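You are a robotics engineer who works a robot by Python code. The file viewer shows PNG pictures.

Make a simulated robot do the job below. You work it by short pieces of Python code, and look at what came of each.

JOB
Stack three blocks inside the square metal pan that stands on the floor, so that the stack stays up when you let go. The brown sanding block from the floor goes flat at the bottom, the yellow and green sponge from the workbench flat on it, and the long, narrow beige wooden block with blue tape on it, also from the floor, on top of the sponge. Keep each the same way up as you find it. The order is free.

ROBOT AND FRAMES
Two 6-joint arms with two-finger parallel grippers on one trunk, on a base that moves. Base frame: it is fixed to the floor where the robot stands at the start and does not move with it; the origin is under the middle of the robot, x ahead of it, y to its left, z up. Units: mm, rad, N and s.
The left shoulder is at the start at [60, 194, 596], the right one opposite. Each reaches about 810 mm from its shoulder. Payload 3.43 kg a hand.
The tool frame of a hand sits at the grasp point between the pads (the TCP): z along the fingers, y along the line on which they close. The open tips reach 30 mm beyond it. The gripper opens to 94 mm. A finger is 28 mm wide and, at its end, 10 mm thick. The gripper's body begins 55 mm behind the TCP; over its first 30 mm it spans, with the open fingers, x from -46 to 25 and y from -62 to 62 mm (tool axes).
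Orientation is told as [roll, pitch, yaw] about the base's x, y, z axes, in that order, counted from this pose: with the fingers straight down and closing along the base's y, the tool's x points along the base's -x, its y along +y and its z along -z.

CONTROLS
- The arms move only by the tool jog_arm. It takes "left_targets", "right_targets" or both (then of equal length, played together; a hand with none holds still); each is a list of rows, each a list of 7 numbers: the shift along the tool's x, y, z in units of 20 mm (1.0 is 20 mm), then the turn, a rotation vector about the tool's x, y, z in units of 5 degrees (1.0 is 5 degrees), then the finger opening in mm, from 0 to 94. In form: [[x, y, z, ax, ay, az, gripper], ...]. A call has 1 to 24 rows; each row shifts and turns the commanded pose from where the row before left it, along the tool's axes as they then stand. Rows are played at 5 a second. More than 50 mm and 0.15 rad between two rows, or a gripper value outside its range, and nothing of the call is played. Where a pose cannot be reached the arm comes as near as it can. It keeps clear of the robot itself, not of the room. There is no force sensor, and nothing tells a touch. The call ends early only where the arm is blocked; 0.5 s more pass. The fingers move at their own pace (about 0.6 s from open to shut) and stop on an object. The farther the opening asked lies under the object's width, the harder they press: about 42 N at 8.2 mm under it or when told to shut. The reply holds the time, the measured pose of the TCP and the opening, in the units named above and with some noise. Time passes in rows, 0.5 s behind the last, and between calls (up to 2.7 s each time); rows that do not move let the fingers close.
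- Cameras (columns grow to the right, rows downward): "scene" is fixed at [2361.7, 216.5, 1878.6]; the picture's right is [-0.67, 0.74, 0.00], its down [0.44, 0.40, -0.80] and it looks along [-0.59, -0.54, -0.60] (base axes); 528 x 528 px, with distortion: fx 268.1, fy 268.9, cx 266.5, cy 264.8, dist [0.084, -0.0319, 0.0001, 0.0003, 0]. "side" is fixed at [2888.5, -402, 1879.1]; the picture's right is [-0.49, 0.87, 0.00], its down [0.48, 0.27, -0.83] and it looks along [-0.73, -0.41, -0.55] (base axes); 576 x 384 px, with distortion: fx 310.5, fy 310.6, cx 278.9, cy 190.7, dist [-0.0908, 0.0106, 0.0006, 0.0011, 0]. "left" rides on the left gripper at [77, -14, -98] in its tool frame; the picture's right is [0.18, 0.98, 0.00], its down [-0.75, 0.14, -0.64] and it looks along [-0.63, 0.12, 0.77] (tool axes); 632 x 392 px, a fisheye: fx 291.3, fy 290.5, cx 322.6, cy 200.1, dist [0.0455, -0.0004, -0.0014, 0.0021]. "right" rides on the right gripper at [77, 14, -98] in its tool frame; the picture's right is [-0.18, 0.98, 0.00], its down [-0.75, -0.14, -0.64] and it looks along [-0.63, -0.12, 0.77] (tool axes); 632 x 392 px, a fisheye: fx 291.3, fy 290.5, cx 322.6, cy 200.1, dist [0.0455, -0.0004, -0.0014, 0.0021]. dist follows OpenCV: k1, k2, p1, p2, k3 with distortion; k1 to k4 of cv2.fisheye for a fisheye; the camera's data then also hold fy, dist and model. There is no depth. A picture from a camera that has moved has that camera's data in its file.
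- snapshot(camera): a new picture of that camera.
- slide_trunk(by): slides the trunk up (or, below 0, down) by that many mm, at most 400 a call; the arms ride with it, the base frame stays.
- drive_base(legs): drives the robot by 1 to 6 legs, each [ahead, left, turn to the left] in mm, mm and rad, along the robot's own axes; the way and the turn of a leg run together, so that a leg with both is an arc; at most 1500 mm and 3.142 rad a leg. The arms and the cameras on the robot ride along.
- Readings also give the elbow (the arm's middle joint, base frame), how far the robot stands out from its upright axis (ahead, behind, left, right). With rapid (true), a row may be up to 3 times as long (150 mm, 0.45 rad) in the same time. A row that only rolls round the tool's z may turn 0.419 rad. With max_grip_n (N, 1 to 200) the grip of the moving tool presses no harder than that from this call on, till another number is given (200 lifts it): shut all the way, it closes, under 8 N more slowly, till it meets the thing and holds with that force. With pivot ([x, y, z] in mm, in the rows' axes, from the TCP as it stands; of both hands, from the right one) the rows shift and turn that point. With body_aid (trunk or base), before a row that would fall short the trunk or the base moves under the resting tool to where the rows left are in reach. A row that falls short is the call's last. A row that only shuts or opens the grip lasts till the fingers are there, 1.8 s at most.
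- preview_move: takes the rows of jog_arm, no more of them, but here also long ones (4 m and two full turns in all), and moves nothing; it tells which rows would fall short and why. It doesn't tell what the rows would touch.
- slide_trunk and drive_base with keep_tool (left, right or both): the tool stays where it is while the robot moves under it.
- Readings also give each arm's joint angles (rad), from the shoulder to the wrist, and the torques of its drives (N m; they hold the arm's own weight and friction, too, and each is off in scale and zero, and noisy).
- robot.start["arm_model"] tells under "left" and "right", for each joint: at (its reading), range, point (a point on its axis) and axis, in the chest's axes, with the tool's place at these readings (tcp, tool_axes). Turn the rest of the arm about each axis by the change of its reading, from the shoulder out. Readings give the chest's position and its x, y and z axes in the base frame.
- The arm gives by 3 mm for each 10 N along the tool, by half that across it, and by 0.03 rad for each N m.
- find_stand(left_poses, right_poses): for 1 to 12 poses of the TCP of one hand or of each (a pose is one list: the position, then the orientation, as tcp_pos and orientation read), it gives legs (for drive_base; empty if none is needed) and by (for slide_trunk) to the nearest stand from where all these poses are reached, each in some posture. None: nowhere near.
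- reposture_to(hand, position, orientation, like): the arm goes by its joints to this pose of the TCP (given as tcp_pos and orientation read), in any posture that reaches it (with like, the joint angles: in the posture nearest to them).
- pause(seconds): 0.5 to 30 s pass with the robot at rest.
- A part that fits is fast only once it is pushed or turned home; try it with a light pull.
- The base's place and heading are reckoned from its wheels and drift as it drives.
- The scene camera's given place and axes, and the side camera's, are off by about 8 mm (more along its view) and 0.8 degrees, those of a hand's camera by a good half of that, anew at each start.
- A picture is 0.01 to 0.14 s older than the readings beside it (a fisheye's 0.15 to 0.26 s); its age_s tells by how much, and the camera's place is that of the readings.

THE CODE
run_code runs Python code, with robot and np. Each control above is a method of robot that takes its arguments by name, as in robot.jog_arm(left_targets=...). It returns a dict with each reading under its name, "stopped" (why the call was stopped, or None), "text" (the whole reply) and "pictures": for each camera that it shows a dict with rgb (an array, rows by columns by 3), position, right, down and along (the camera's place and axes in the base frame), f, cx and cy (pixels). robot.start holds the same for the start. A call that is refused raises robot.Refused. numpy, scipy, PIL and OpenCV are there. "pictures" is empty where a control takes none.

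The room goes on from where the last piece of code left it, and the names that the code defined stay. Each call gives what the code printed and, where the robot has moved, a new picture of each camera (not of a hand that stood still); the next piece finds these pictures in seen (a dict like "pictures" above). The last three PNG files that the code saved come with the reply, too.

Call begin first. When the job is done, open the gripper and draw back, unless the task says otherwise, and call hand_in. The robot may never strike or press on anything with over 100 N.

Request:
begin()

```text
The code runs in /workdir/runs/start0.
time_s: 0.0
left_tcp_pos: [412.5, 76.5, 368.8]
left_orientation: [-0.002, 0.0, 0.0]
left_gripper_width: 94.1
left_joint angles: [-0.283, 0.792, 0.0, 2.056, -0.733, 0.511, 0.965]
left_joint torques: [-4.84, -11.72, -0.28, -2.88, 0.02, -0.02, 0.0]
left_elbow: [299.7, 195.7, 805.7]
right_tcp_pos: [401.7, -333.4, 351.8]
right_orientation: [0.001, 0.001, -0.002]
right_gripper_width: 93.9
right_joint angles: [0.4, 0.599, 0.0, 2.058, -0.777, 0.468, 0.298]
right_joint torques: [-4.13, -13.44, -0.29, -3.6, 0.03, 0.1, -0.11]
right_elbow: [253.5, -353.4, 797.4]
trunk travel left (down, up): [-25.0, 565.0]
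robot x, y, heading: [-1.4, -2.2, 0.0]
stands out: [465.0, 303.0, 355.0, 421.0]
chest position: [0.1, -0.8, 595.6]
chest axes: [[1.0, 0.0, 0.0], [0.0, 1.0, 0.0], [0.0, 0.0, 1.0]]
at 0 s; pictures: scene, right, left, side
```

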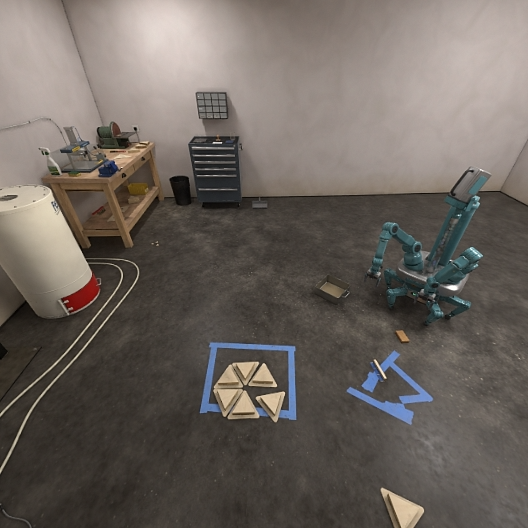

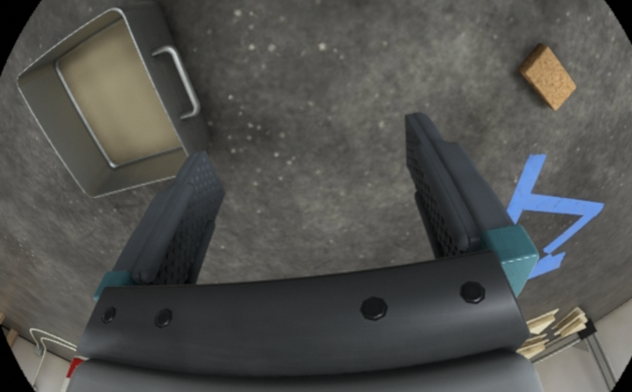

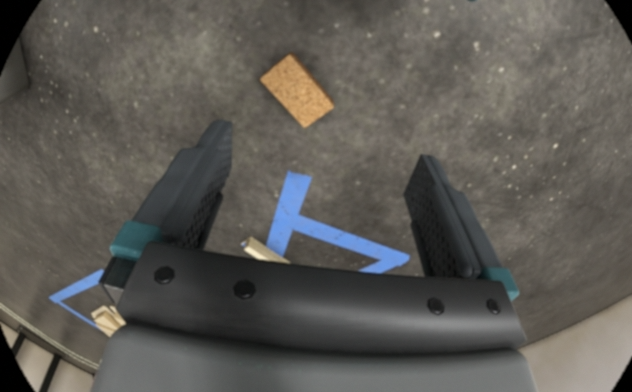

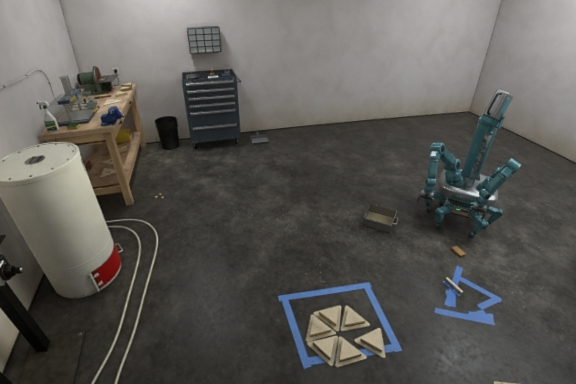

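```python
import json, cv2
from PIL import Image
s=robot.start
print(s.keys())
for k,v in s.items():
    if k not in('pictures',): print(k, v if k!='arm_model' else json.dumps(v))
for k,p in s['pictures'].items():
    print(k,{a:(b if a!='rgb' else b.shape) for a,b in p.items()})
def crop(p,x0,y0,x1,y1,sc,name):
    im=p['rgb'] if isinstance(p,dict) else p
    c=cv2.resize(im[y0:y1,x0:x1],None,fx=sc,fy=sc,interpolation=cv2.INTER_CUBIC)
    Image.fromarray(c).save(name)
crop(s['pictures']['scene'],20,100,180,260,6,'a.png')
crop(s['pictures']['side'],20,50,180,210,6,'b.png')
crop(s['pictures']['scene'],300,150,510,430,4,'c.png')
```

```text
dict_keys(['stopped', 'text', 'time_s', 'left_tcp_pos', 'left_orientation', 'left_gripper_width', 'left_joint angles', 'left_joint torques', 'left_elbow', 'right_tcp_pos', 'right_orientation', 'right_gripper_width', 'right_joint angles', 'right_joint torques', 'right_elbow', 'trunk travel left (down, up)', 'robot x, y, heading', 'stands out', 'chest position', 'chest axes', 'pictures', 'arm_model'])
stopped None
text time_s: 0.0
left_tcp_pos: [412.5, 76.5, 368.8]
left_orientation: [-0.002, 0.0, 0.0]
left_gripper_width: 94.1
left_joint angles: [-0.283, 0.792, 0.0, 2.056, -0.733, 0.511, 0.965]
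left_joint torques: [-4.84, -11.72, -0.28, -2.88, 0.02, -0.02, 0.0]
left_elbow: [299.7, 195.7, 805.7]
right_tcp_pos: [401.7, -333.4, 351.8]
right_orientation: [0.001, 0.001, -0.002]
right_gripper_width: 93.9
right_joint angles: [0.4, 0.599, 0.0, 2.058, -0.777, 0.468, 0.298]
right_joint torques: [-4.13, -13.44, -0.29, -3.6, 0.03, 0.1, -0.11]
right_elbow: [253.5, -353.4, 797.4]
trunk travel left (down, up): [-25.0, 565.0]
robot x, y, heading: [-1.4, -2.2, 0.0]
stands out: [465.0, 303.0, 355.0, 421.0]
chest position: [0.1, -0.8, 595.6]
chest axes: [[1.0, 0.0, 0.0], [0.0, 1.0, 0.0], [0.0, 0.0, 1.0]]
time_s 0.0
left_tcp_pos [412.5, 76.5, 368.8]
left_orientation [-0.002, 0.0, 0.0]
left_gripper_width 94.1
left_joint angles [-0.283, 0.792, 0.0, 2.056, -0.733, 0.511, 0.965]
left_joint torques [-4.84, -11.72, -0.28, -2.88, 0.02, -0.02, 0.0]
left_elbow [299.7, 195.7, 805.7]
right_tcp_pos [401.7, -333.4, 351.8]
right_orientation [0.001, 0.001, -0.002]
right_gripper_width 93.9
right_joint angles [0.4, 0.599, 0.0, 2.058, -0.777, 0.468, 0.298]
right_joint torques [-4.13, -13.44, -0.29, -3.6, 0.03, 0.1, -0.11]
right_elbow [253.5, -353.4, 797.4]
trunk travel left (down, up) [-25.0, 565.0]
robot x, y, heading [-1.4, -2.2, 0.0]
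stands out [465.0, 303.0, 355.0, 421.0]
chest position [0.1, -0.8, 595.6]
chest axes [[1.0, 0.0, 0.0], [0.0, 1.0, 0.0], [0.0, 0.0, 1.0]]
arm_model {"left": {"at": [-0.28292, 0.79151, 0.0, 2.05582, -0.73356, 0.51173, 0.96587], "range": [[-2.25147, 2.25147], [-1.46608, 2.05949], [0.0, 0.0], [0.03491, 2.56563], [-2.86234, 2.86234], [-2.00713, 2.00713], [-3.00197, 3.00197]], "point": [[60.0, 140.8, -146.8], [60.0, 194.4, 0.0], [125.3, 199.6, 69.6], [301.3, 196.7, 211.0], [358.5, 155.0, 145.3], [411.8, 77.7, -21.5], [411.8, 77.6, -91.5]], "axis": [[0.0, 0.3429, 0.9394], [0.2792, 0.902, -0.3293], [0.0, 0.0, 0.0], [0.2792, 0.902, -0.3293], [-0.2784, 0.4042, 0.8713], [0.8227, 0.5686, -0.0009], [0.0001, 0.0015, 1.0]], "slides": [false, false, false, false, false, false, false], "tcp": [411.7, 77.4, -226.5], "tool_axes": [[-1.0, 0.0001, 0.0001], [0.0001, 1.0, -0.0015], [-0.0001, -0.0015, -1.0]]}, "right": {"at": [0.39916, 0.5983, 0.0, 2.05722, -0.77737, 0.46705, 0.2988], "range": [[-2.25147, 2.25147], [-1.46608, 2.05949], [0.0, 0.0], [0.03491, 2.56563], [-2.86234, 2.86234], [-2.00713, 2.00713], [-3.00197, 3.00197]], "point": [[60.0, -140.8, -146.8], [60.0, -194.4, 0.0], [109.6, -241.1, 67.0], [252.0, -354.0, 201.0], [319.3, -358.9, 131.8], [401.6, -333.5, -39.0], [401.6, -333.5, -109.0]], "axis": [[0.0, 0.3429, -0.9394], [0.3886, 0.8655, 0.3159], [0.0, 0.0, 0.0], [0.3886, 0.8655, 0.3159], [0.4304, 0.1327, -0.8929], [-0.2945, 0.9557, 0.0001], [0.0001, 0.0001, -1.0]], "slides": [false, false, false, false, false, false, false], "tcp": [401.6, -333.5, -244.0], "tool_axes": [[-1.0, 0.0, -0.0001], [0.0, 1.0, 0.0001], [0.0001, 0.0001, -1.0]]}}
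scene {'position': array([2361.7,  216.5, 1878.6]), 'right': array([-0.6702,  0.7422,  0.    ]), 'down': array([ 0.4442,  0.4011, -0.8011]), 'along': array([-0.5946, -0.5369, -0.5985]), 'f': 268.1, 'cx': 266.5, 'cy': 264.8, 'fy': 268.9, 'dist': array([ 0.084 , -0.0319,  0.0001,  0.0003,  0.    ]), 'model': 'radial', 'age_s': 0.115, 'rgb': (528, 528, 3)}
right {'position': array([ 326.1, -320.5,  449.9]), 'right': array([1.848e-01, 9.828e-01, 7.000e-04]), 'down': array([ 0.7532, -0.1421,  0.6423]), 'along': array([ 0.6314, -0.1181, -0.7664]), 'f': 291.3, 'cx': 322.6, 'cy': 200.1, 'fy': 290.5, 'dist': array([ 0.0455, -0.0004, -0.0014,  0.0021]), 'model': 'fisheye', 'age_s': 0.184, 'rgb': (392, 632, 3)}
left {'position': array([335. ,  62.5, 467.6]), 'right': array([-0.1831,  0.9831, -0.0011]), 'down': array([0.7539, 0.141 , 0.6417]), 'along': array([ 0.631 ,  0.1167, -0.7669]), 'f': 291.3, 'cx': 322.6, 'cy': 200.1, 'fy': 290.5, 'dist': array([ 0.0455, -0.0004, -0.0014,  0.0021]), 'model': 'fisheye', 'age_s': 0.186, 'rgb': (392, 632, 3)}
side {'position': array([2888.5, -402. , 1879.1]), 'right': array([-0.4868,  0.8735,  0.    ]), 'down': array([ 0.482 ,  0.2686, -0.834 ]), 'along': array([-0.7285, -0.406 , -0.5518]), 'f': 310.5, 'cx': 278.9, 'cy': 190.7, 'fy': 310.6, 'dist': array([-0.0908,  0.0106,  0.0006,  0.0011,  0.    ]), 'model': 'radial', 'age_s': 0.094, 'rgb': (384, 576, 3)}
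at 0 s; pictures: a.png, b.png, c.png
```

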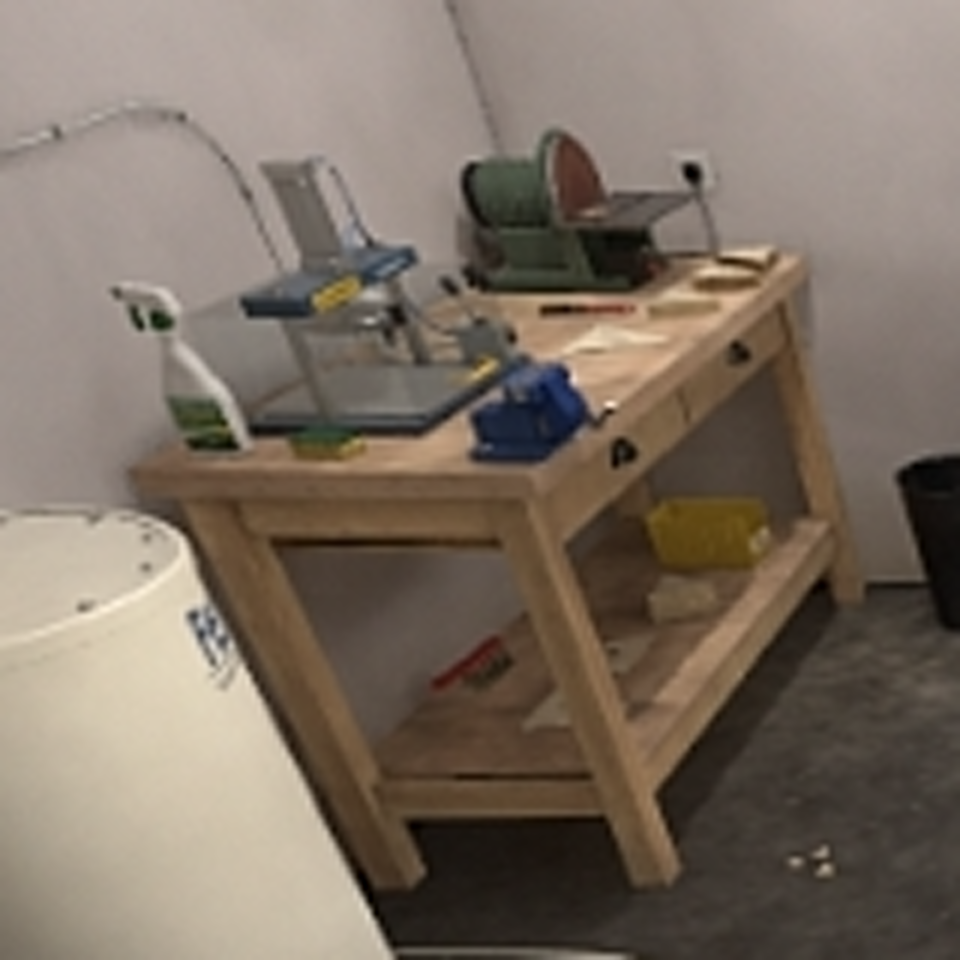

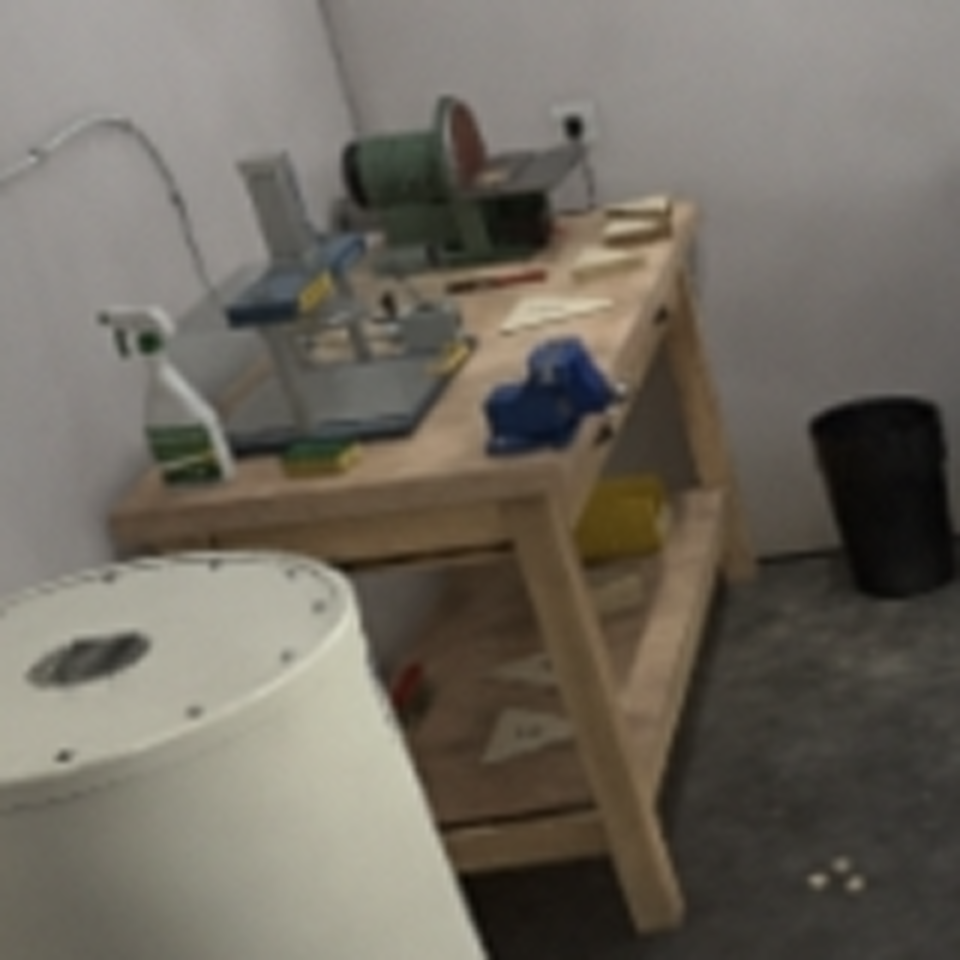

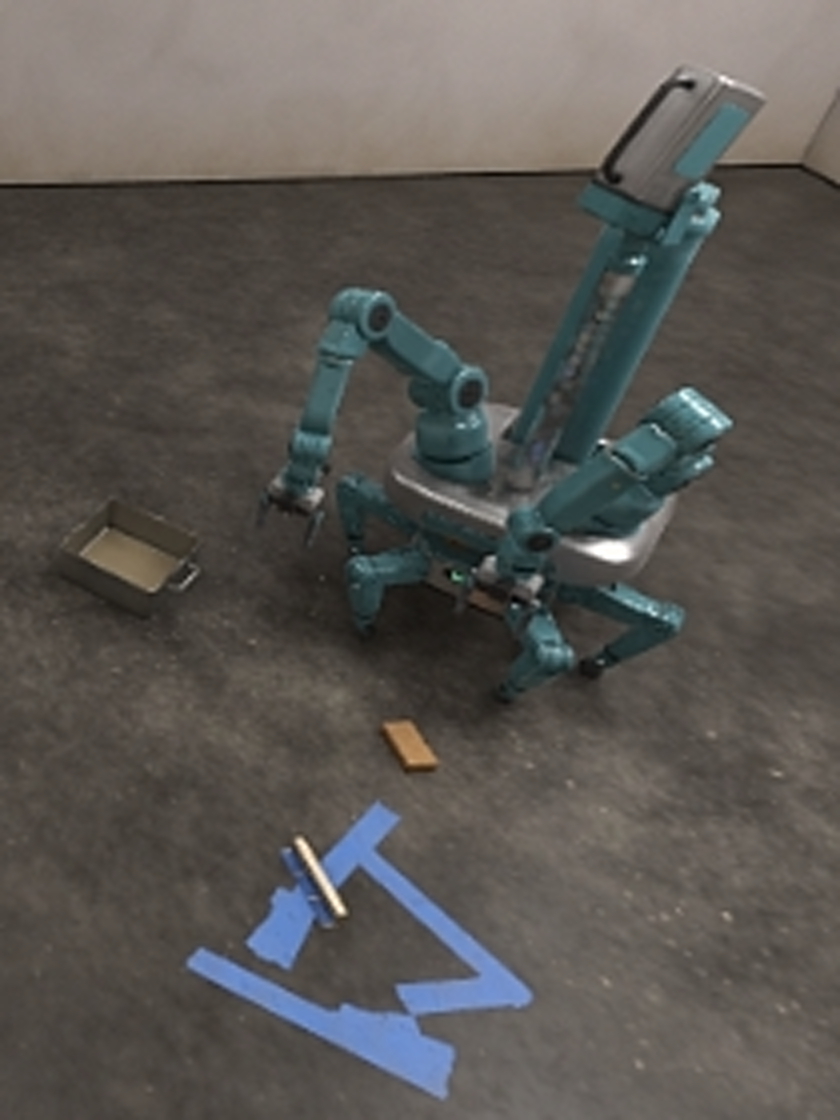

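```python
from scipy.spatial.transform import Rotation as Rot
def K(p): return np.array([[p['f'],0,p['cx']],[0,p.get('fy',p['f']),p['cy']],[0,0,1.]])
def Rc(p):
    R=np.array([p['right'],p['down'],p['along']]).T
    u,_,vt=np.linalg.svd(R); return u@vt
def ray(p,uv):
    uv=np.array(uv,float).reshape(-1,1,2)
    if p['model']=='fisheye':
        x=(uv[:,0,0]-p['cx'])/p['f']; y=(uv[:,0,1]-p['cy'])/p['fy']
        td=np.hypot(x,y); k=p['dist']; t=td.copy()
        for i in range(20):
            f=t*(1+k[0]*t**2+k[1]*t**4+k[2]*t**6+k[3]*t**8)-td
            t-=f/(1+3*k[0]*t**2+5*k[1]*t**4+7*k[2]*t**6+9*k[3]*t**8)
        sc=np.sin(t)/np.maximum(td,1e-9)
        d=np.c_[x*sc,y*sc,np.cos(t)]
    else:
        n=cv2.undistortPointsIter(uv,K(p),np.array(p['dist']),None,None,(3,50,1e-9)).reshape(-1,2)
        d=np.c_[n,np.ones(len(n))]
    d=d@Rc(p).T
    return d/np.linalg.norm(d,axis=1,keepdims=True)
def onz(p,uv,z=0):
    d=ray(p,uv); o=np.array(p['position'])
    return o+d*((z-o[2])/d[:,2])[:,None]
def proj(p,P):
    P=np.array(P,float).reshape(-1,3); c=(P-p['position'])@Rc(p)
    if p['model']=='fisheye':
        r=np.hypot(c[:,0],c[:,1]); t=np.arctan2(r,c[:,2]); k=p['dist']
        td=t*(1+k[0]*t**2+k[1]*t**4+k[2]*t**6+k[3]*t**8)
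        sc=td/np.maximum(r,1e-9)
        return np.c_[p['cx']+p['f']*c[:,0]*sc,p['cy']+p['fy']*c[:,1]*sc]
    return cv2.projectPoints(c,np.zeros(3),np.zeros(3),K(p),np.array(p['dist']))[0].reshape(-1,2)
def tri(obs):
    A=np.zeros((3,3));b=np.zeros(3)
    for p,uv in obs:
        d=ray(p,uv)[0];M=np.eye(3)-np.outer(d,d);A+=M;b+=M@p['position']
    X=np.linalg.solve(A,b)
    return X,[np.round(proj(p,X)[0]-uv,1) for p,uv in obs]
np.set_printoptions(precision=1,suppress=True,linewidth=160)
P0=s['pictures'];sc0=P0['scene'];sd0=P0['side']
A=lambda x,y:(20+(x+.5)/6-.5,100+(y+.5)/6-.5); B=lambda x,y:(20+(x+.5)/6-.5,50+(y+.5)/6-.5)
for n,a,b in [('sponge',(326,440),(320,455)),('bench corner near',(535,478),(558,460)),('bench corner wall',(130,470),(110,518)),('bench far',(803,255),(695,205)),('leg',(660,885),(660,930)),('bits',(822,853),(840,865)),('vise',(540,370),(560,345)),('spraytop',(145,288),(135,310))]:
    print(n,tri([(sc0,A(*a)),(sd0,B(*b))]))
print('cork',onz(P0['left'],[(290,54),(333,106),(305,127),(260,80)],25))
print('cork R',onz(P0['right'],[(543,43),(576,88),(556,110),(520,70)],25))
print('cork sc',onz(sc0,[(402,336)],20),onz(sd0,[(458,251)],20))
print('long',onz(sc0,[(374.5,360),(385.5,378)],20),onz(sd0,[(446,277),(463,292)],20))
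print('pan',onz(sc0,[(328,275),(349,284),(337,300),(315,287)],80),onz(P0['right'],[(120,8),(18,83),(92,197),(192,175)],80))
print('tank floor',onz(sc0,[(40,315),(70,316),(99,298),(100,280)],0),onz(sd0,[(60,295),(90,295),(118,275),(120,255)],0))
print('cables',onz(sc0,[(90,258),(120,259),(138,270),(130,292),(80,350),(20,430)],0))
print('tape sq',onz(sc0,[(210,343),(295,346),(297,419),(200,412)],0))
print('cabinet',onz(sc0,[(203,208),(240,208),(182,205),(260,207)],0))
```

```text
sponge (array([ 1525.3, -3356. ,   868. ]), [array([-0., -0.]), array([0., 0.])])
bench corner near (array([ 1303.1, -3074.4,   821. ]), [array([-0.1, -0.6]), array([0.1, 0.7])])
bench corner wall (array([ 1789.9, -3517.4,   837.9]), [array([0., 0.]), array([-0., -0.])])
bench far (array([  115.9, -4220. ,   823.1]), [array([0. , 0.2]), array([-0. , -0.2])])
leg (array([ 1321.7, -3166.3,   -99.8]), [array([0., 0.]), array([-0., -0.])])
bits (array([ 1033. , -2988.7,   -70.9]), [array([-0. , -0.2]), array([0. , 0.2])])
vise (array([ 1214.7, -3125.8,   977.2]), [array([-0. , -0.2]), array([0. , 0.2])])
spraytop (array([ 1648.8, -3510.2,  1117. ]), [array([-0. , -0.1]), array([0. , 0.1])])
cork [[431.1  31.   25. ]
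 [502.9 110.2  25. ]
 [548.3  72.   25. ]
 [478.5  -9.6  25. ]]
cork R [[419.4  19.5  25. ]
 [500.4 113.4  25. ]
 [543.3  73.5  25. ]
 [465.3 -22.3  25. ]]
cork sc [[491.9  62.8  20. ]] [[504.6  33.3  20. ]]
long [[866.5  -6.4  20. ]
 [954.  113.5  20. ]] [[865.6 -34.3  20. ]
 [961.9  98.1  20. ]]
pan [[ 271.  -791.2   80. ]
 [ 254.4 -557.5   80. ]
 [ 539.5 -528.4   80. ]
 [ 524.  -785.4   80. ]] [[ 262.4 -575.1   80. ]
 [ 273.4 -845.3   80. ]
 [ 536.9 -831.3   80. ]
 [ 538.4 -577.6   80. ]]
tank floor [[ 2433.3 -2484.7     0. ]
 [ 2264.9 -2273.9     0. ]
 [ 2000.6 -2325.7     0. ]
 [ 1880.7 -2601.7     0. ]] [[ 2464.1 -2538.5     0. ]
 [ 2336.8 -2334.7     0. ]
 [ 2093.4 -2313.1     0. ]
 [ 1937.9 -2487.4     0. ]]
cables [[ 1788.6 -3100.2     0. ]
 [ 1569.3 -2828.4     0. ]
 [ 1534.6 -2474.6     0. ]
 [ 1763.9 -2188.3     0. ]
 [ 2342.5 -1816.3     0. ]
 [ 2801.7 -1460.1     0. ]]
tape sq [[ 1621.2 -1089.2     0. ]
 [ 1169.2  -542.1     0. ]
 [ 1607.7  -196.1    -0. ]
 [ 2004.5  -703.1     0. ]]
cabinet [[   48.6 -3253.8     0. ]
 [ -355.9 -2816.8    -0. ]
 [  211.5 -3593.2    -0. ]
 [ -601.8 -2602.8     0. ]]
at 0 s; pictures: none, as the robot has not moved
```

```python
R0=np.diag([-1.,1,-1])
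def o2R(o): return Rot.from_euler('xyz',o).as_matrix()@R0
def R2o(R): return Rot.from_matrix(R@R0).as_euler('xyz')
last=s
def upd(r):
    global last
    last=r
    if r.get('stopped'): print('STOPPED:',r['stopped'])
    return r
def pose(h,r=None):
    r=r or last
    return np.array(r[h+'_tcp_pos'],float),o2R(r[h+'_orientation'])
grip={'left':94,'right':94}
def mkrows(p,R,p1,R1,g,step=30,astep=0.12):
    rv=Rot.from_matrix(R.T@R1).as_rotvec()
    n=int(max(1,np.ceil(np.linalg.norm(p1-p)/step),np.ceil(np.linalg.norm(rv)/astep)))
    rows=[];Rk=R.copy()
    for i in range(n):
        d=Rk.T@((p1-p)/n)
        rows.append([*(d/20),*(np.degrees(rv/n)/5),g])
        Rk=Rk@Rot.from_rotvec(rv/n).as_matrix()
    return [[float(x) for x in r] for r in rows]
def status(r=None):
    r=r or last
    for h in('left','right'):
        print(h,r[h+'_tcp_pos'],r[h+'_orientation'],'w',r[h+'_gripper_width'],'q',r[h+'_joint angles'])
    print('base',r['robot x, y, heading'],'chest',r['chest position'],'trunk',r['trunk travel left (down, up)'],'out',r['stands out'],'t',r['time_s'])
def goto(h,p1=None,o=None,g=None,step=30,astep=0.12,preview=False,quiet=False,**kw):
    p,R=pose(h)
    p1=p if p1 is None else np.array(p1,float)
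    R1=R if o is None else (o2R(o) if np.ndim(o)==1 else o)
    if g is not None and not preview: grip[h]=g
    rows=mkrows(p,R,p1,R1,grip[h],step,astep)
    if preview:
        rows=mkrows(p,R,p1,R1,grip[h],max(step,np.linalg.norm(p1-p)/20),0.3)
        r=robot.preview_move(**{h+'_targets':rows}); print(r['text']); return r
    for i in range(0,len(rows),24):
        r=upd(robot.jog_arm(**{h+'_targets':rows[i:i+24]},**kw))
        if r['stopped']: print(r['text']);break
    pp,RR=pose(h)
    if not quiet: print(h,'at',pp,r[h+'_orientation'],'err',pp-p1,'w',r[h+'_gripper_width'])
    return r
views={}
def snap(cam,name=None):
    r=robot.snapshot(camera=cam)
    p=r['pictures'][cam]
    if name: views[name]=p
    return p
def save(p,name,sc=2):
    im=p['rgb'] if isinstance(p,dict) else p
    Image.fromarray(cv2.resize(im,None,fx=sc,fy=sc,interpolation=cv2.INTER_CUBIC)).save(name)
goto('left',[480,50,200],[0,0,0],preview=True)
r=goto('left',[480,50,200],[0,0,0])
print(r['text'])
r2=robot.snapshot(camera='left'); print(r2.keys()); print(r2['text'])
views['c1']=r2['pictures']['left']; save(views['c1'],'a.png')
```

```text
every row is in reach
left at [480.3  52.5 199.4] [-0.002, 0.002, 0.0] err [ 0.3  2.5 -0.6] w 94.1
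time_s: 1.9
left_tcp_pos: [480.3, 52.5, 199.4]
left_orientation: [-0.002, 0.002, 0.0]
left_gripper_width: 94.1
left_joint angles: [-0.159, 1.356, 0.0, 1.524, -0.848, 0.466, 0.962]
left_joint torques: [-6.19, -15.29, -0.31, -2.18, -0.03, -0.11, 0.06]
left_elbow: [372.8, 157.6, 643.0]
right_tcp_pos: [401.7, -333.4, 352.0]
right_orientation: [0.001, 0.001, -0.002]
right_gripper_width: 93.9
right_joint angles: [0.4, 0.599, 0.0, 2.058, -0.778, 0.468, 0.298]
right_joint torques: [-4.12, -12.53, -0.44, -3.97, 0.05, 0.08, -0.1]
right_elbow: [253.5, -353.4, 797.4]
left joints allow a turn about the tool's z of: [3.84, -1.92]
trunk travel left (down, up): [-25.0, 565.0]
robot x, y, heading: [-1.4, -2.2, 0.0]
stands out: [533.0, 303.0, 355.0, 421.0]
chest position: [-0.0, -0.8, 595.6]
chest axes: [[1.0, 0.0, 0.0002], [0.0, 1.0, 0.0], [-0.0002, 0.0, 1.0]]
dict_keys(['stopped', 'text', 'taken', 'pictures'])
taken
at 2 s; pictures: scene, left, side, a.png
```

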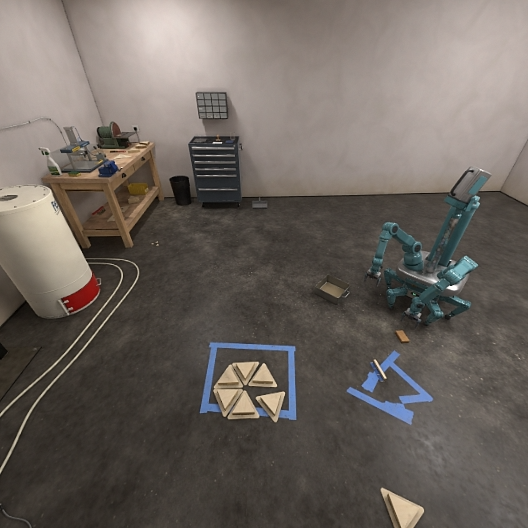

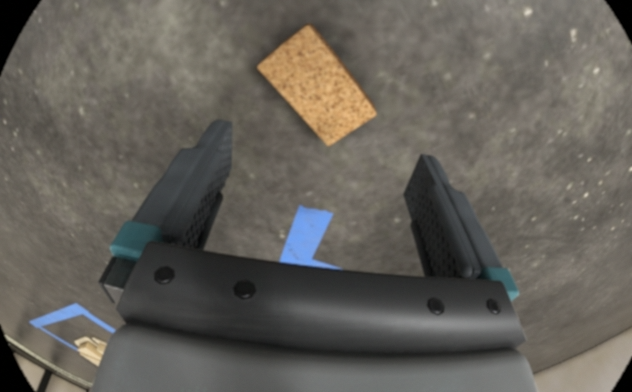

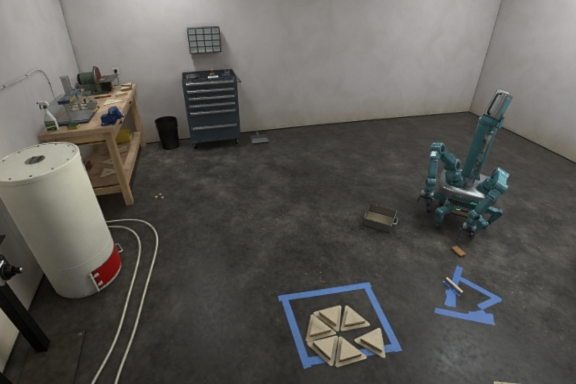

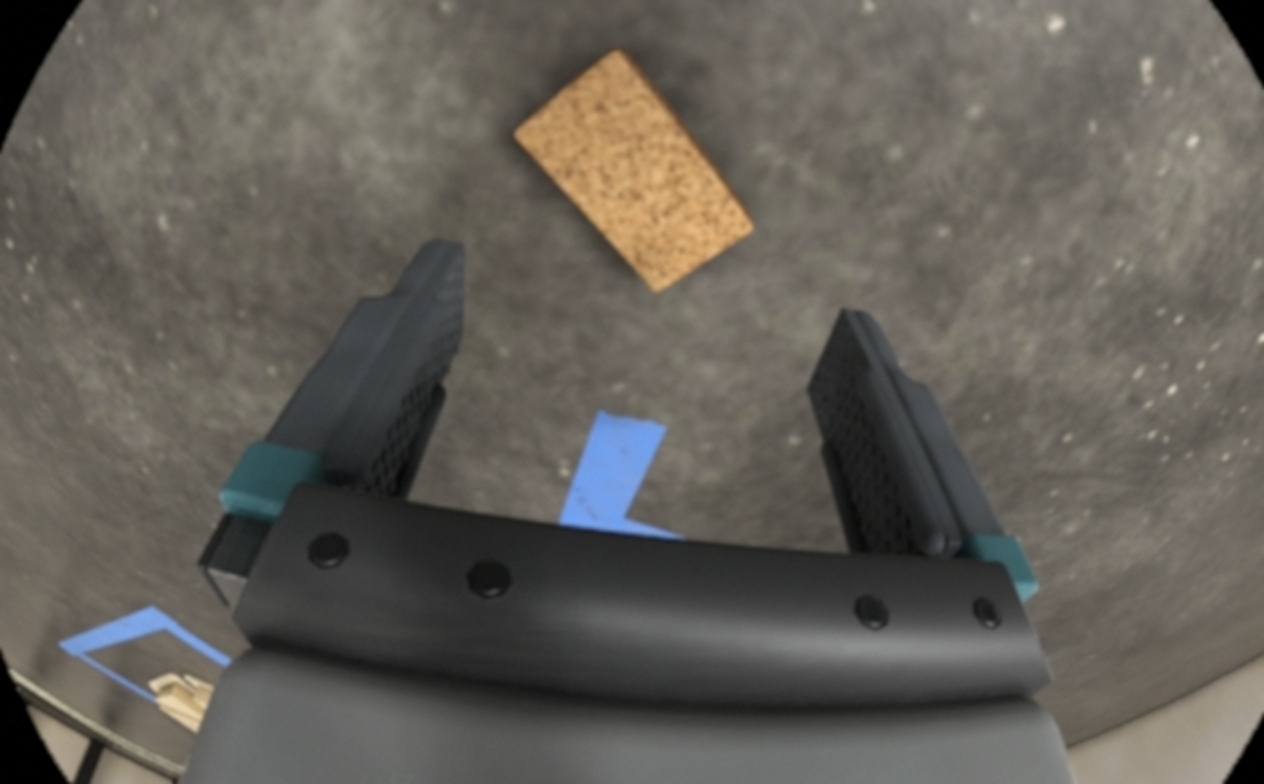

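```python
def look(h,name,p,o,**kw):
    goto(h,p,o,**kw); upd(robot.pause(seconds=0.5))
    v=snap(h,name); v['tcp']=pose(h); return v
views['c1']['tcp']=pose('left')
look('left','c2',[440,10,150],[0,0,0.83])
look('left','c3',[420,60,200],[0,0,-0.7])
look('left','c4',[400,120,130],[0,0,0.0])
look('left','c5',[470,100,250],[0,0,1.5])
look('left','c6',[490,50,110],[0,0,0.83])
def sheet(names,fn,cols=2):
    ims=[views[n]['rgb'] for n in names]
    while len(ims)%cols: ims.append(np.zeros_like(ims[0]))
    Image.fromarray(np.vstack([np.hstack(ims[i:i+cols]) for i in range(0,len(ims),cols)])).save(fn)
sheet(['c1','c2','c3','c4','c5','c6'],'a.png')
```

```text
left at [439.5   8.6 150.5] [0.004, 0.001, 0.833] err [-0.5 -1.4  0.5] w 94.1
left at [419.2  59.6 201.4] [0.005, 0.001, -0.705] err [-0.8 -0.4  1.4] w 94.1
left at [400.9 121.4 127.8] [0.0, 0.0, 0.008] err [ 0.9  1.4 -2.2] w 94.1
left at [468.8  96.5 252. ] [0.002, -0.003, 1.494] err [-1.2 -3.5  2. ] w 94.1
left at [490.1  51.5 110.2] [0.0, -0.002, 0.835] err [0.1 1.5 0.2] w 94.1
at 16 s; pictures: scene, left, side, a.png
```

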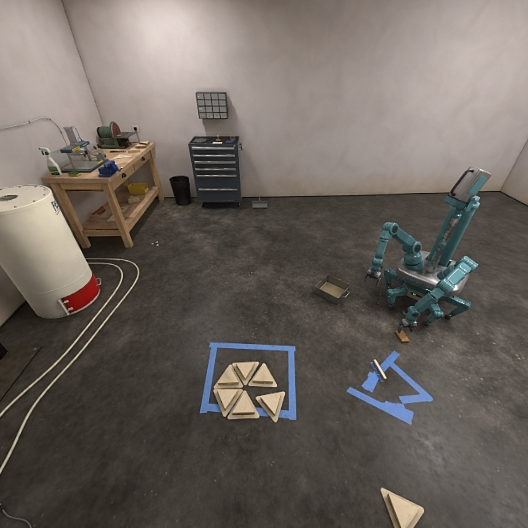

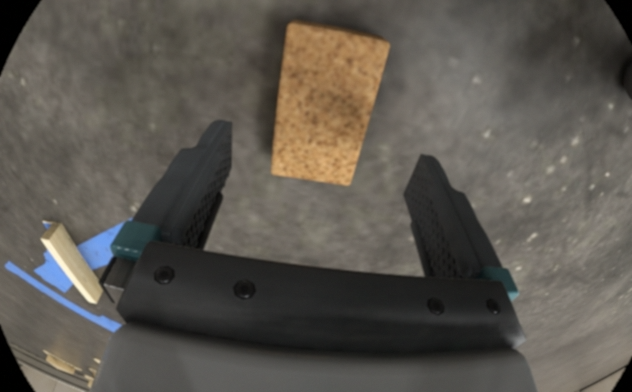

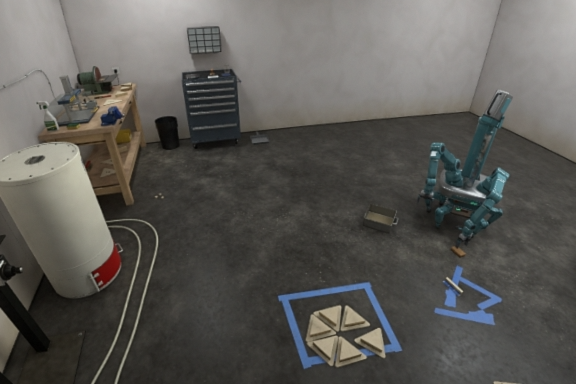

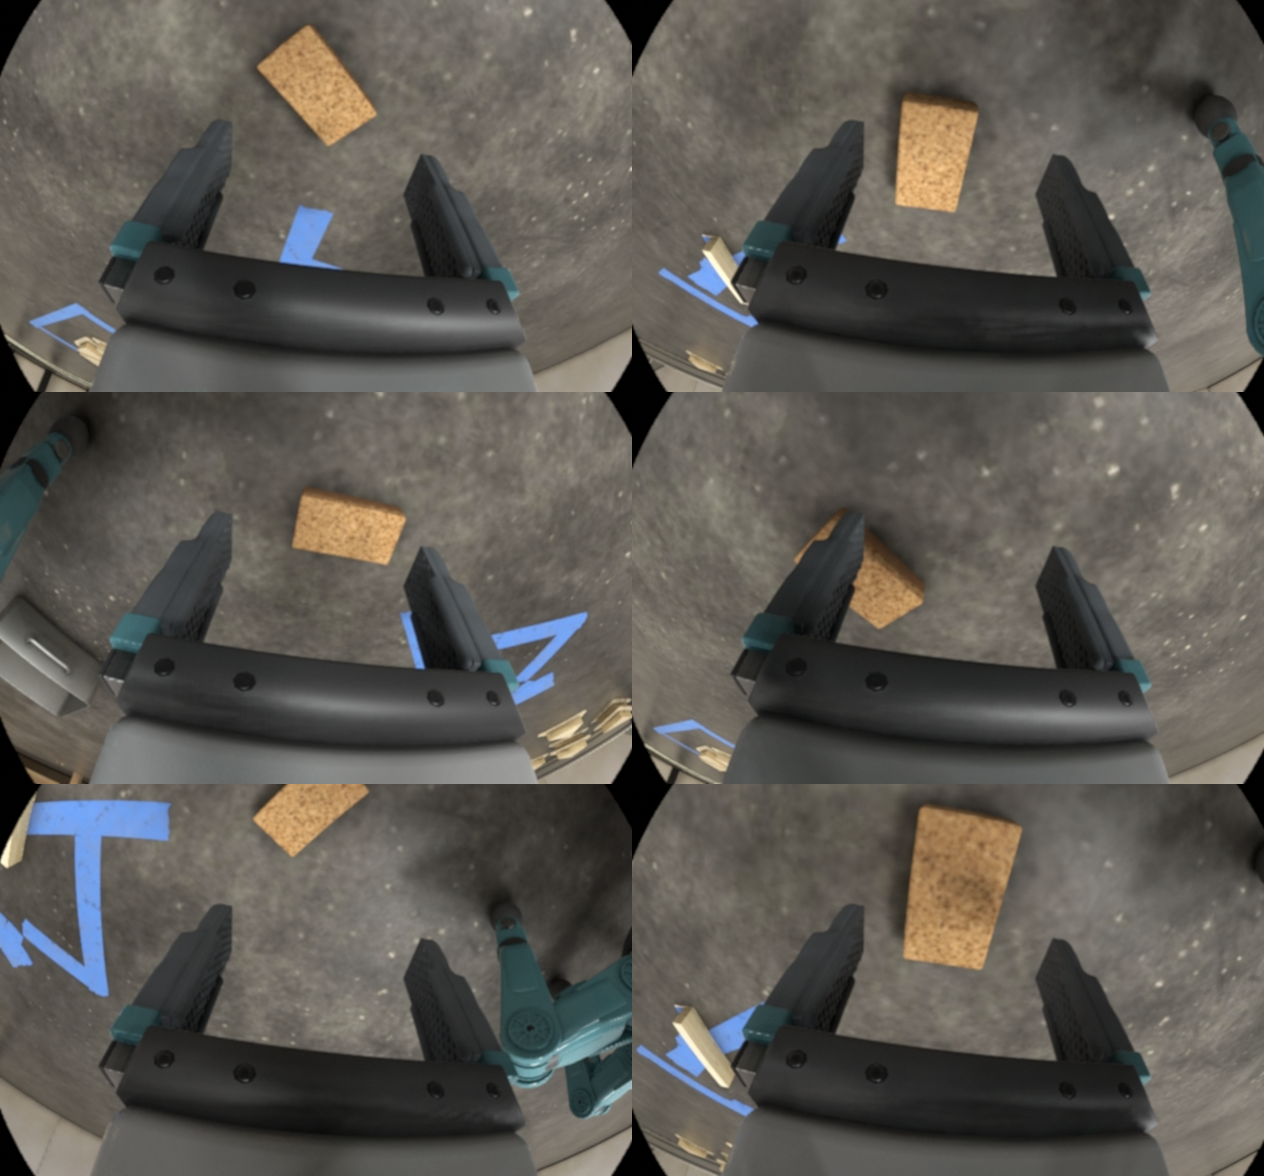

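```python
from scipy.optimize import least_squares
def ortho(p,x0,x1,y0,y1,z=0,res=1.0,mask=None):
    # image: right=+x, up=+y
    xs=np.arange(x0,x1,res);ys=np.arange(y1,y0,-res)
    X,Y=np.meshgrid(xs,ys)
    uv=proj(p,np.c_[X.ravel(),Y.ravel(),np.full(X.size,z)]).reshape(*X.shape,2).astype(np.float32)
    im=cv2.remap(p['rgb'],uv[...,0],uv[...,1],cv2.INTER_CUBIC)
    if mask is None: return im
    return im,cv2.remap(mask,uv[...,0],uv[...,1],cv2.INTER_NEAREST)
def handmask(h):
    m=np.zeros((392,632),np.uint8); cv2.circle(m,(322,200),315,255,-1)
    poly=np.array([(0,392),(0,260),(100,225),(170,145),(212,112),(240,115),(238,190),(222,240),(405,262),(396,190),(415,147),(440,148),(475,195),(520,265),(632,280),(632,392)])
    if h=='right': poly=np.c_[640-poly[:,0],poly[:,1]-6]
    cv2.fillPoly(m,[poly.astype(np.int32)],0); m[:3]=0
    return m
def adj(p,x):
    q=dict(p);R=Rc(p);q['position']=np.array(p['position'])+R@x[:3]
    R2=R@Rot.from_rotvec(x[3:6]).as_matrix();q['right'],q['down'],q['along']=R2.T
    return q
def floormatches(names,h,box,vs=None):
    vs=vs or views
    x0,x1,y0,y1=box;O={}
    for n in names:
        p=vs[n];m=handmask(h).copy()
        hsv=cv2.cvtColor(p['rgb'],cv2.COLOR_RGB2HSV)
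        bad=((hsv[...,1]>80)&~((hsv[...,0]>103)&(hsv[...,0]<120))).astype(np.uint8)
        bad=cv2.morphologyEx(bad,cv2.MORPH_OPEN,np.ones((3,3)))
        m[cv2.dilate(bad,np.ones((13,13)))>0]=0
        im,mm=ortho(p,x0,x1,y0,y1,0,1.0,m)
        g=cv2.cvtColor(im,cv2.COLOR_RGB2GRAY).astype(np.float32)
        g=cv2.GaussianBlur(g,(0,0),1.5)-cv2.GaussianBlur(g,(0,0),8)
        O[n]=(g,mm)
    M=[];w=24;sr=14
    for i,a in enumerate(names):
        for b in names[i+1:]:
            ga,ma=O[a];gb,mb=O[b]
            for v in range(w+sr,ga.shape[0]-w-sr,35):
                for u in range(w+sr,ga.shape[1]-w-sr,35):
                    if ma[v-w-5:v+w+5,u-w-5:u+w+5].min()==0 or mb[v-w-sr:v+w+sr,u-w-sr:u+w+sr].min()==0: continue
                    c=cv2.matchTemplate(gb[v-w-sr:v+w+sr,u-w-sr:u+w+sr],ga[v-w:v+w,u-w:u+w],cv2.TM_CCOEFF_NORMED)
                    _,mx,_,l=cv2.minMaxLoc(c)
                    if mx<0.7 or min(l)==0 or max(l)==2*sr: continue
                    du=l[0]-sr+0.5*(c[l[1],l[0]-1]-c[l[1],l[0]+1])/(c[l[1],l[0]-1]-2*mx+c[l[1],l[0]+1])
                    dv=l[1]-sr+0.5*(c[l[1]-1,l[0]]-c[l[1]+1,l[0]])/(c[l[1]-1,l[0]]-2*mx+c[l[1]+1,l[0]])
                    M.append((a,b,proj(vs[a],[x0+u,y1-v,0])[0],proj(vs[b],[x0+u+du,y1-v-dv,0])[0]))
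    return M
def calib(M,names):
    pairs={}
    for a,b,ua,ub in M: pairs.setdefault((a,b),[]).append((*ua,*ub))
    pairs={k:np.array(v) for k,v in pairs.items()}
    def res(x,pri=True):
        V={n:adj(adj(views[n],x[:6]),x[6+6*i:12+6*i]) for i,n in enumerate(names)}
        out=[(onz(V[a],m[:,:2])-onz(V[b],m[:,2:]))[:,:2].ravel() for (a,b),m in pairs.items()]
        if pri:
            out=[o*0.5 for o in out]
            out+= [x[:3]/4,x[3:6]/0.008,(x[6:].reshape(-1,6)/np.array([.5,.5,.5,.002,.002,.002])).ravel()]
        return np.concatenate(out)
    x0=np.zeros(6+6*len(names))
    r=least_squares(res,x0,loss='soft_l1',x_scale=np.tile([1,1,1,.003,.003,.003],len(names)+1))
    print('n',len(M),'rms before',np.sqrt(np.mean(res(x0,False)**2)),'after',np.sqrt(np.mean(res(r.x,False)**2)))
    print(r.x[:3],np.degrees(r.x[3:6]).round(2).tolist())
    print(r.x[6:].reshape(-1,6)*[1,1,1,1000,1000,1000])
    return r.x[:6]
views['c0']=P0['left']
names=['c0','c1','c2','c3','c4','c5','c6']
M=floormatches(names,'left',(250,800,-300,450))
CAL={'left':calib(M,names),'right':np.zeros(6)}
```

```text
n 296 rms before 2.6271666044949638 after 0.20635573938148602
[-1.1 -1.8  0.9] [-0.09, 0.03, -0.31]
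[[ 0.2  0.1 -0.2 -1.   1.4 -0.2]
 [-0.  -0.6  0.1  3.1  0.4  0.7]
 [ 0.2  0.1 -0.1 -0.3  1.1  0.5]
 [ 0.1 -0.1  0.3  0.8 -0.3  0.2]
 [-0.4  0.   0.1 -0.1 -0.7 -2.3]
 [-0.1  0.2 -0.  -1.6 -0.8 -0.2]
 [-0.1  0.  -0.2 -0.  -0.9  0.3]]
at 16 s; pictures: none, as the robot has not moved
```

```python
def V(n,h='left'): return adj(views[n],CAL[h])
def zoom(p,x0,y0,x1,y1,sc,fn=None,pts=None,grid=10,lines=None):
    im=cv2.resize(p['rgb'][y0:y1,x0:x1],None,fx=sc,fy=sc,interpolation=cv2.INTER_CUBIC).copy()
    T=lambda u,v:(int(round((u-x0+.5)*sc)),int(round((v-y0+.5)*sc)))
    for x in range((x0//grid+1)*grid,x1,grid):
        cv2.line(im,(T(x,0)[0],0),(T(x,0)[0],6),(255,255,0),1)
        if x%(2*grid)==0: cv2.putText(im,str(x),(T(x,0)[0]-12,18),0,0.4,(255,255,0),1)
    for y in range((y0//grid+1)*grid,y1,grid):
        cv2.line(im,(0,T(0,y)[1]),(6,T(0,y)[1]),(255,255,0),1)
        if y%(2*grid)==0: cv2.putText(im,str(y),(8,T(0,y)[1]+4),0,0.4,(255,255,0),1)
    if pts is not None:
        for u,v in proj(p,pts): cv2.circle(im,T(u,v),2,(255,0,0),-1)
    if lines is not None:
        for a,b in lines:
            uv=proj(p,np.linspace(a,b,12))
            cv2.polylines(im,[np.array([T(*x) for x in uv],np.int32)],False,(255,0,0),1)
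    if fn: Image.fromarray(im).save(fn)
    return im
def boxpts(c,yaw,L,W,z0,z1):
    u=np.array([np.cos(yaw),np.sin(yaw),0]);v=np.array([-u[1],u[0],0]);c=np.array([c[0],c[1],0.])
    return np.array([c+a*L/2*u+b*W/2*v+[0,0,z] for z in(z1,z0) for a,b in[(-1,-1),(-1,1),(1,1),(1,-1)]])
def boxlines(P): return [(P[i],P[(i+1)%4]) for i in range(4)]+[(P[4+i],P[4+(i+1)%4]) for i in range(4)]+[(P[i],P[i+4]) for i in range(4)]
# silhouette fit
def corkmask(p):
    f=cv2.GaussianBlur(p['rgb'].astype(np.float32),(0,0),0.7)
    k=(f[...,0]-f[...,2])/(f.sum(2)+30)
    m=(k>0.12).astype(np.uint8)
    n,l,st,_=cv2.connectedComponentsWithStats(m); i=1+np.argmax(st[1:,4])
    c=max(cv2.findContours((l==i).astype(np.uint8),cv2.RETR_EXTERNAL,cv2.CHAIN_APPROX_NONE)[0],key=len)
    return c[:,0].astype(float)
def silres(p,cont,P):
    pts=np.vstack([proj(p,np.linspace(a,b,8)) for a,b in boxlines(P)]).astype(np.float32)
    hull=cv2.convexHull(pts)
    return np.array([cv2.pointPolygonTest(hull,(float(u),float(v)),True)-0.5 for u,v in cont])
ns=['c0','c1','c2','c3','c6']
C={n:corkmask(views[n])[::3] for n in ns}
f=lambda x:np.concatenate([silres(V(n),C[n],boxpts(x[:2],x[2],x[3],x[4],0,x[5])) for n in ns])
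r=least_squares(f,[490,50,.83,110,65,25],diff_step=1e-3,loss='soft_l1'); print(r.x.round(3).tolist(),np.std(r.fun))
cork=r.x
P=boxpts(cork[:2],cork[2],cork[3],cork[4],0,cork[5])
Image.fromarray(np.hstack([zoom(V('c2'),240,70,370,230,4,pts=P),zoom(V('c3'),280,60,420,220,4,pts=P)])).save('a.png')
```

```text
[490.819, 49.107, 0.849, 109.585, 62.918, 27.679] 0.7712383969742598
at 16 s; pictures: a.png
```

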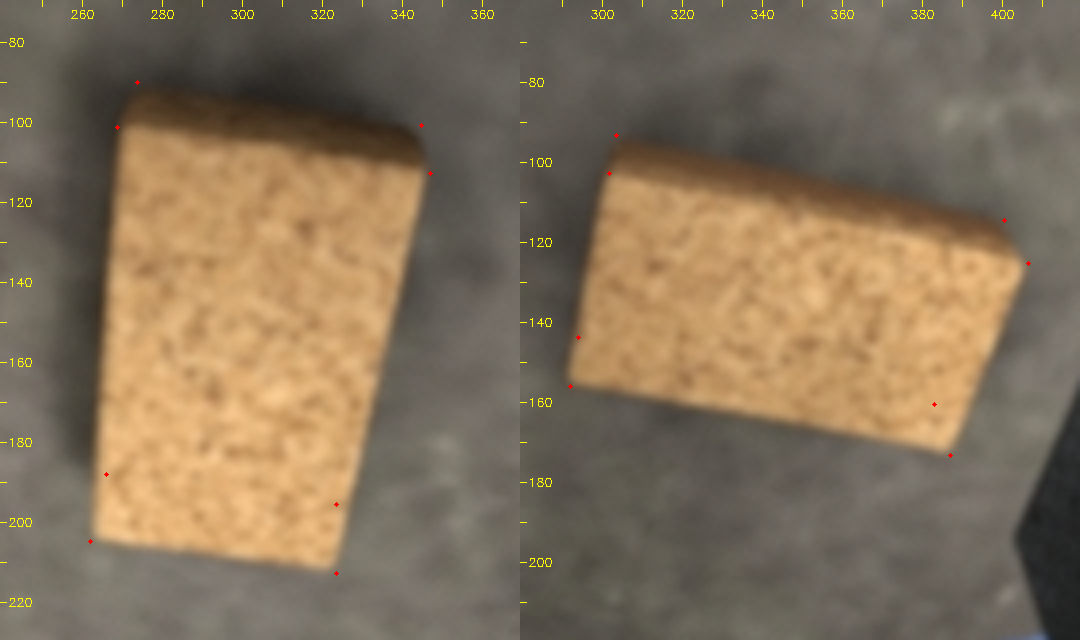

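```python
goto('left',[490.8,49.1,75],[0,0,0.849],step=20)
goto('left',[490.8,49.1,36],[0,0,0.849],step=10)
upd(robot.pause(seconds=0.5)); status()
v=snap('left','c7'); zoom(V('c7'),120,0,520,260,3,'a.png',pts=P)
```

```text
left at [488.5  49.5  75.1] [0.0, 0.007, 0.849] err [-2.3  0.4  0.1] w 94.1
STOPPED: stopped in row 4 (left hand): the arm was blocked; the commanded pose is now the measured one
time_s: 18.1
left_tcp_pos: [500.5, 47.2, 55.2]
left_orientation: [-0.068, -0.011, 0.846]
left_gripper_width: 94.1
left_joint angles: [-0.038, 1.812, 0.0, 0.983, -0.841, 0.429, 1.658]
left_joint torques: [-4.66, -11.96, -0.35, -1.72, 0.01, 0.61, 0.07]
left_elbow: [363.8, 144.9, 498.5]
right_tcp_pos: [401.7, -333.4, 351.9]
right_orientation: [0.001, 0.001, -0.002]
right_gripper_width: 93.9
right_joint angles: [0.398, 0.597, 0.0, 2.058, -0.777, 0.468, 0.298]
right_joint torques: [-4.26, -12.97, -0.79, -3.69, -0.05, 0.05, -0.1]
right_elbow: [253.5, -353.4, 797.4]
left joints allow a turn about the tool's z of: [4.538, -1.396]
trunk travel left (down, up): [-26.0, 564.0]
robot x, y, heading: [-1.4, -2.2, 0.0]
stands out: [558.0, 303.0, 355.0, 420.0]
chest position: [0.1, -0.8, 595.4]
chest axes: [[1.0, 0.0, 0.0], [0.0, 1.0, 0.0], [0.0, 0.0, 1.0]]
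stopped in row 4 (left hand): the arm was blocked; the commanded pose is now the measured one
left at [500.5  47.2  55.2] [-0.068, -0.011, 0.846] err [ 9.7 -1.9 19.2] w 94.1
left [500.3, 47.2, 55.7] [-0.059, -0.011, 0.846] w 94.1 q [-0.04, 1.815, 0.0, 0.972, -0.826, 0.445, 1.646]
right [401.7, -333.4, 352.0] [0.001, 0.001, -0.002] w 93.9 q [0.4, 0.599, 0.0, 2.058, -0.777, 0.468, 0.298]
base [-1.4, -2.2, 0.0] chest [-0.0, -0.8, 595.7] trunk [-26.0, 564.0] out [558.0, 303.0, 355.0, 421.0] t 18.6
at 19 s; pictures: scene, left, side, a.png
```

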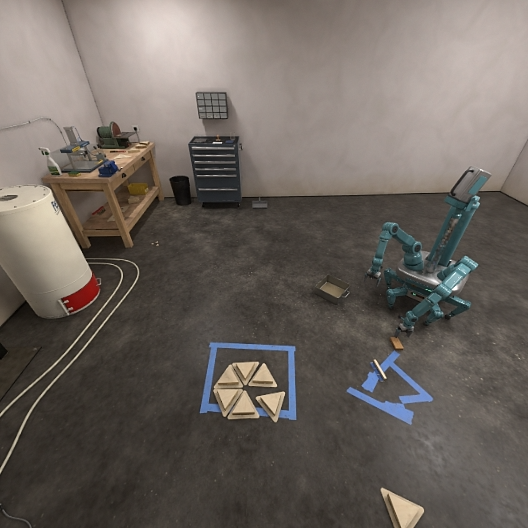

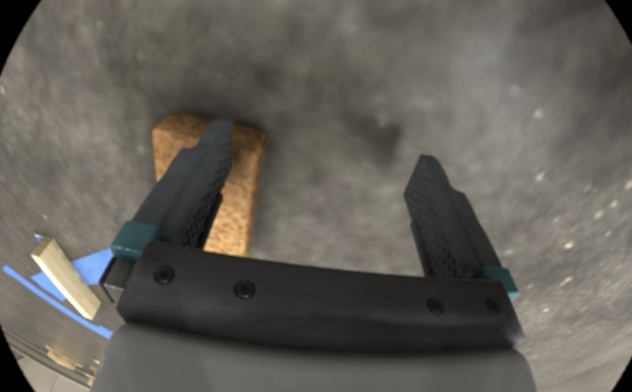

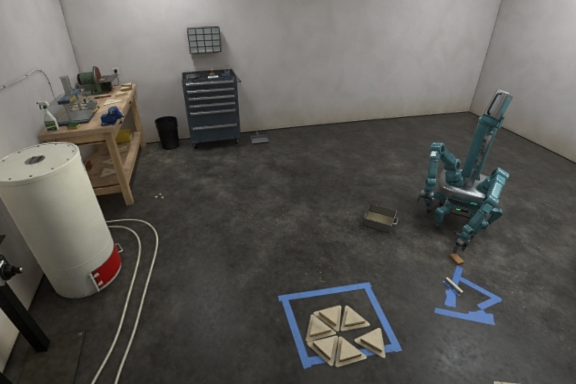

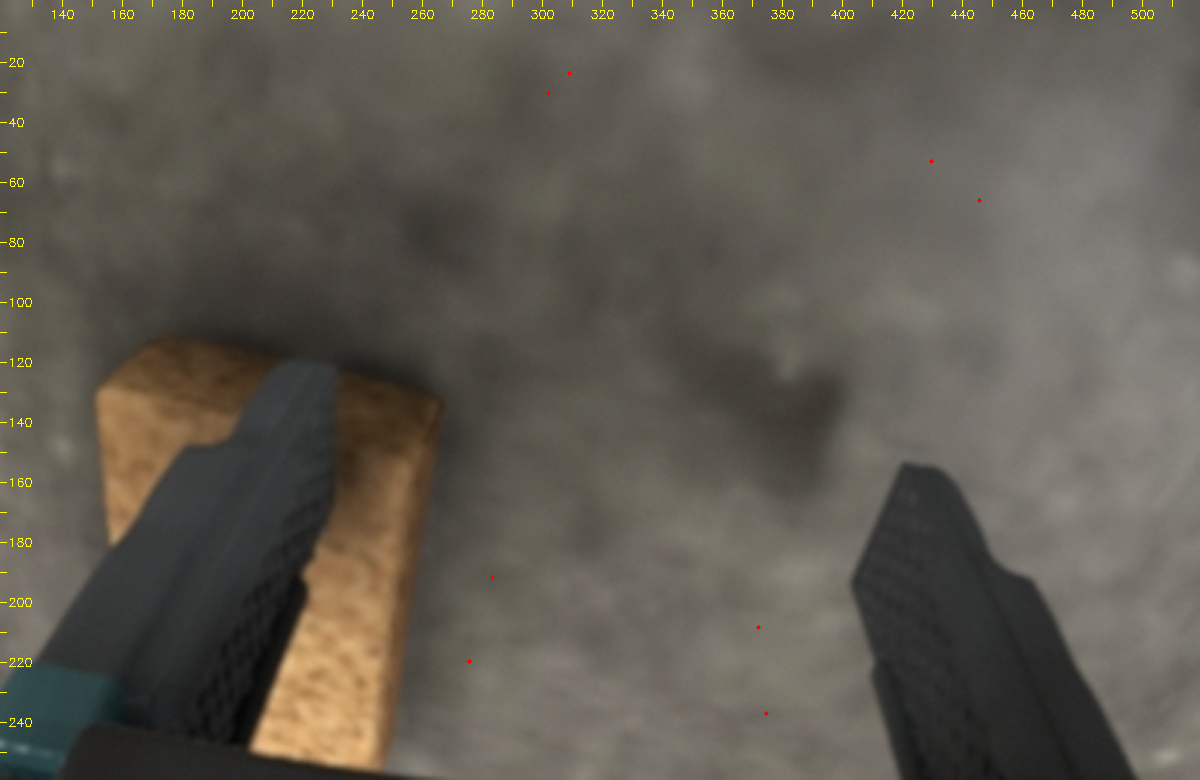

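```python
goto('left',[500,47,100],[0,0,0.849],step=15)
look('left','d1',[500,40,150],[0,0,0.849])
look('left','d2',[500,40,170],[0,0,0.0])
sheet(['d1','d2'],'a.png')
status()
```

```text
left at [500.4  46.4 100.6] [0.011, 0.001, 0.854] err [ 0.4 -0.6  0.6] w 94.1
left at [498.2  39.7 148.3] [0.006, 0.002, 0.846] err [-1.8 -0.3 -1.7] w 94.1
left at [501.4  39.9 171.1] [-0.004, 0.0, 0.0] err [ 1.4 -0.1  1.1] w 94.1
left [501.5, 40.0, 171.1] [-0.005, -0.001, 0.003] w 94.1 q [-0.154, 1.48, 0.0, 1.323, -0.747, 0.515, 0.845]
right [401.7, -333.4, 351.8] [0.001, 0.001, -0.002] w 93.9 q [0.4, 0.599, 0.0, 2.058, -0.778, 0.466, 0.298]
base [-1.4, -2.2, 0.0] chest [0.1, -0.8, 595.8] trunk [-26.0, 564.0] out [556.0, 303.0, 355.0, 421.0] t 23.5
at 23 s; pictures: scene, left, side, a.png
```

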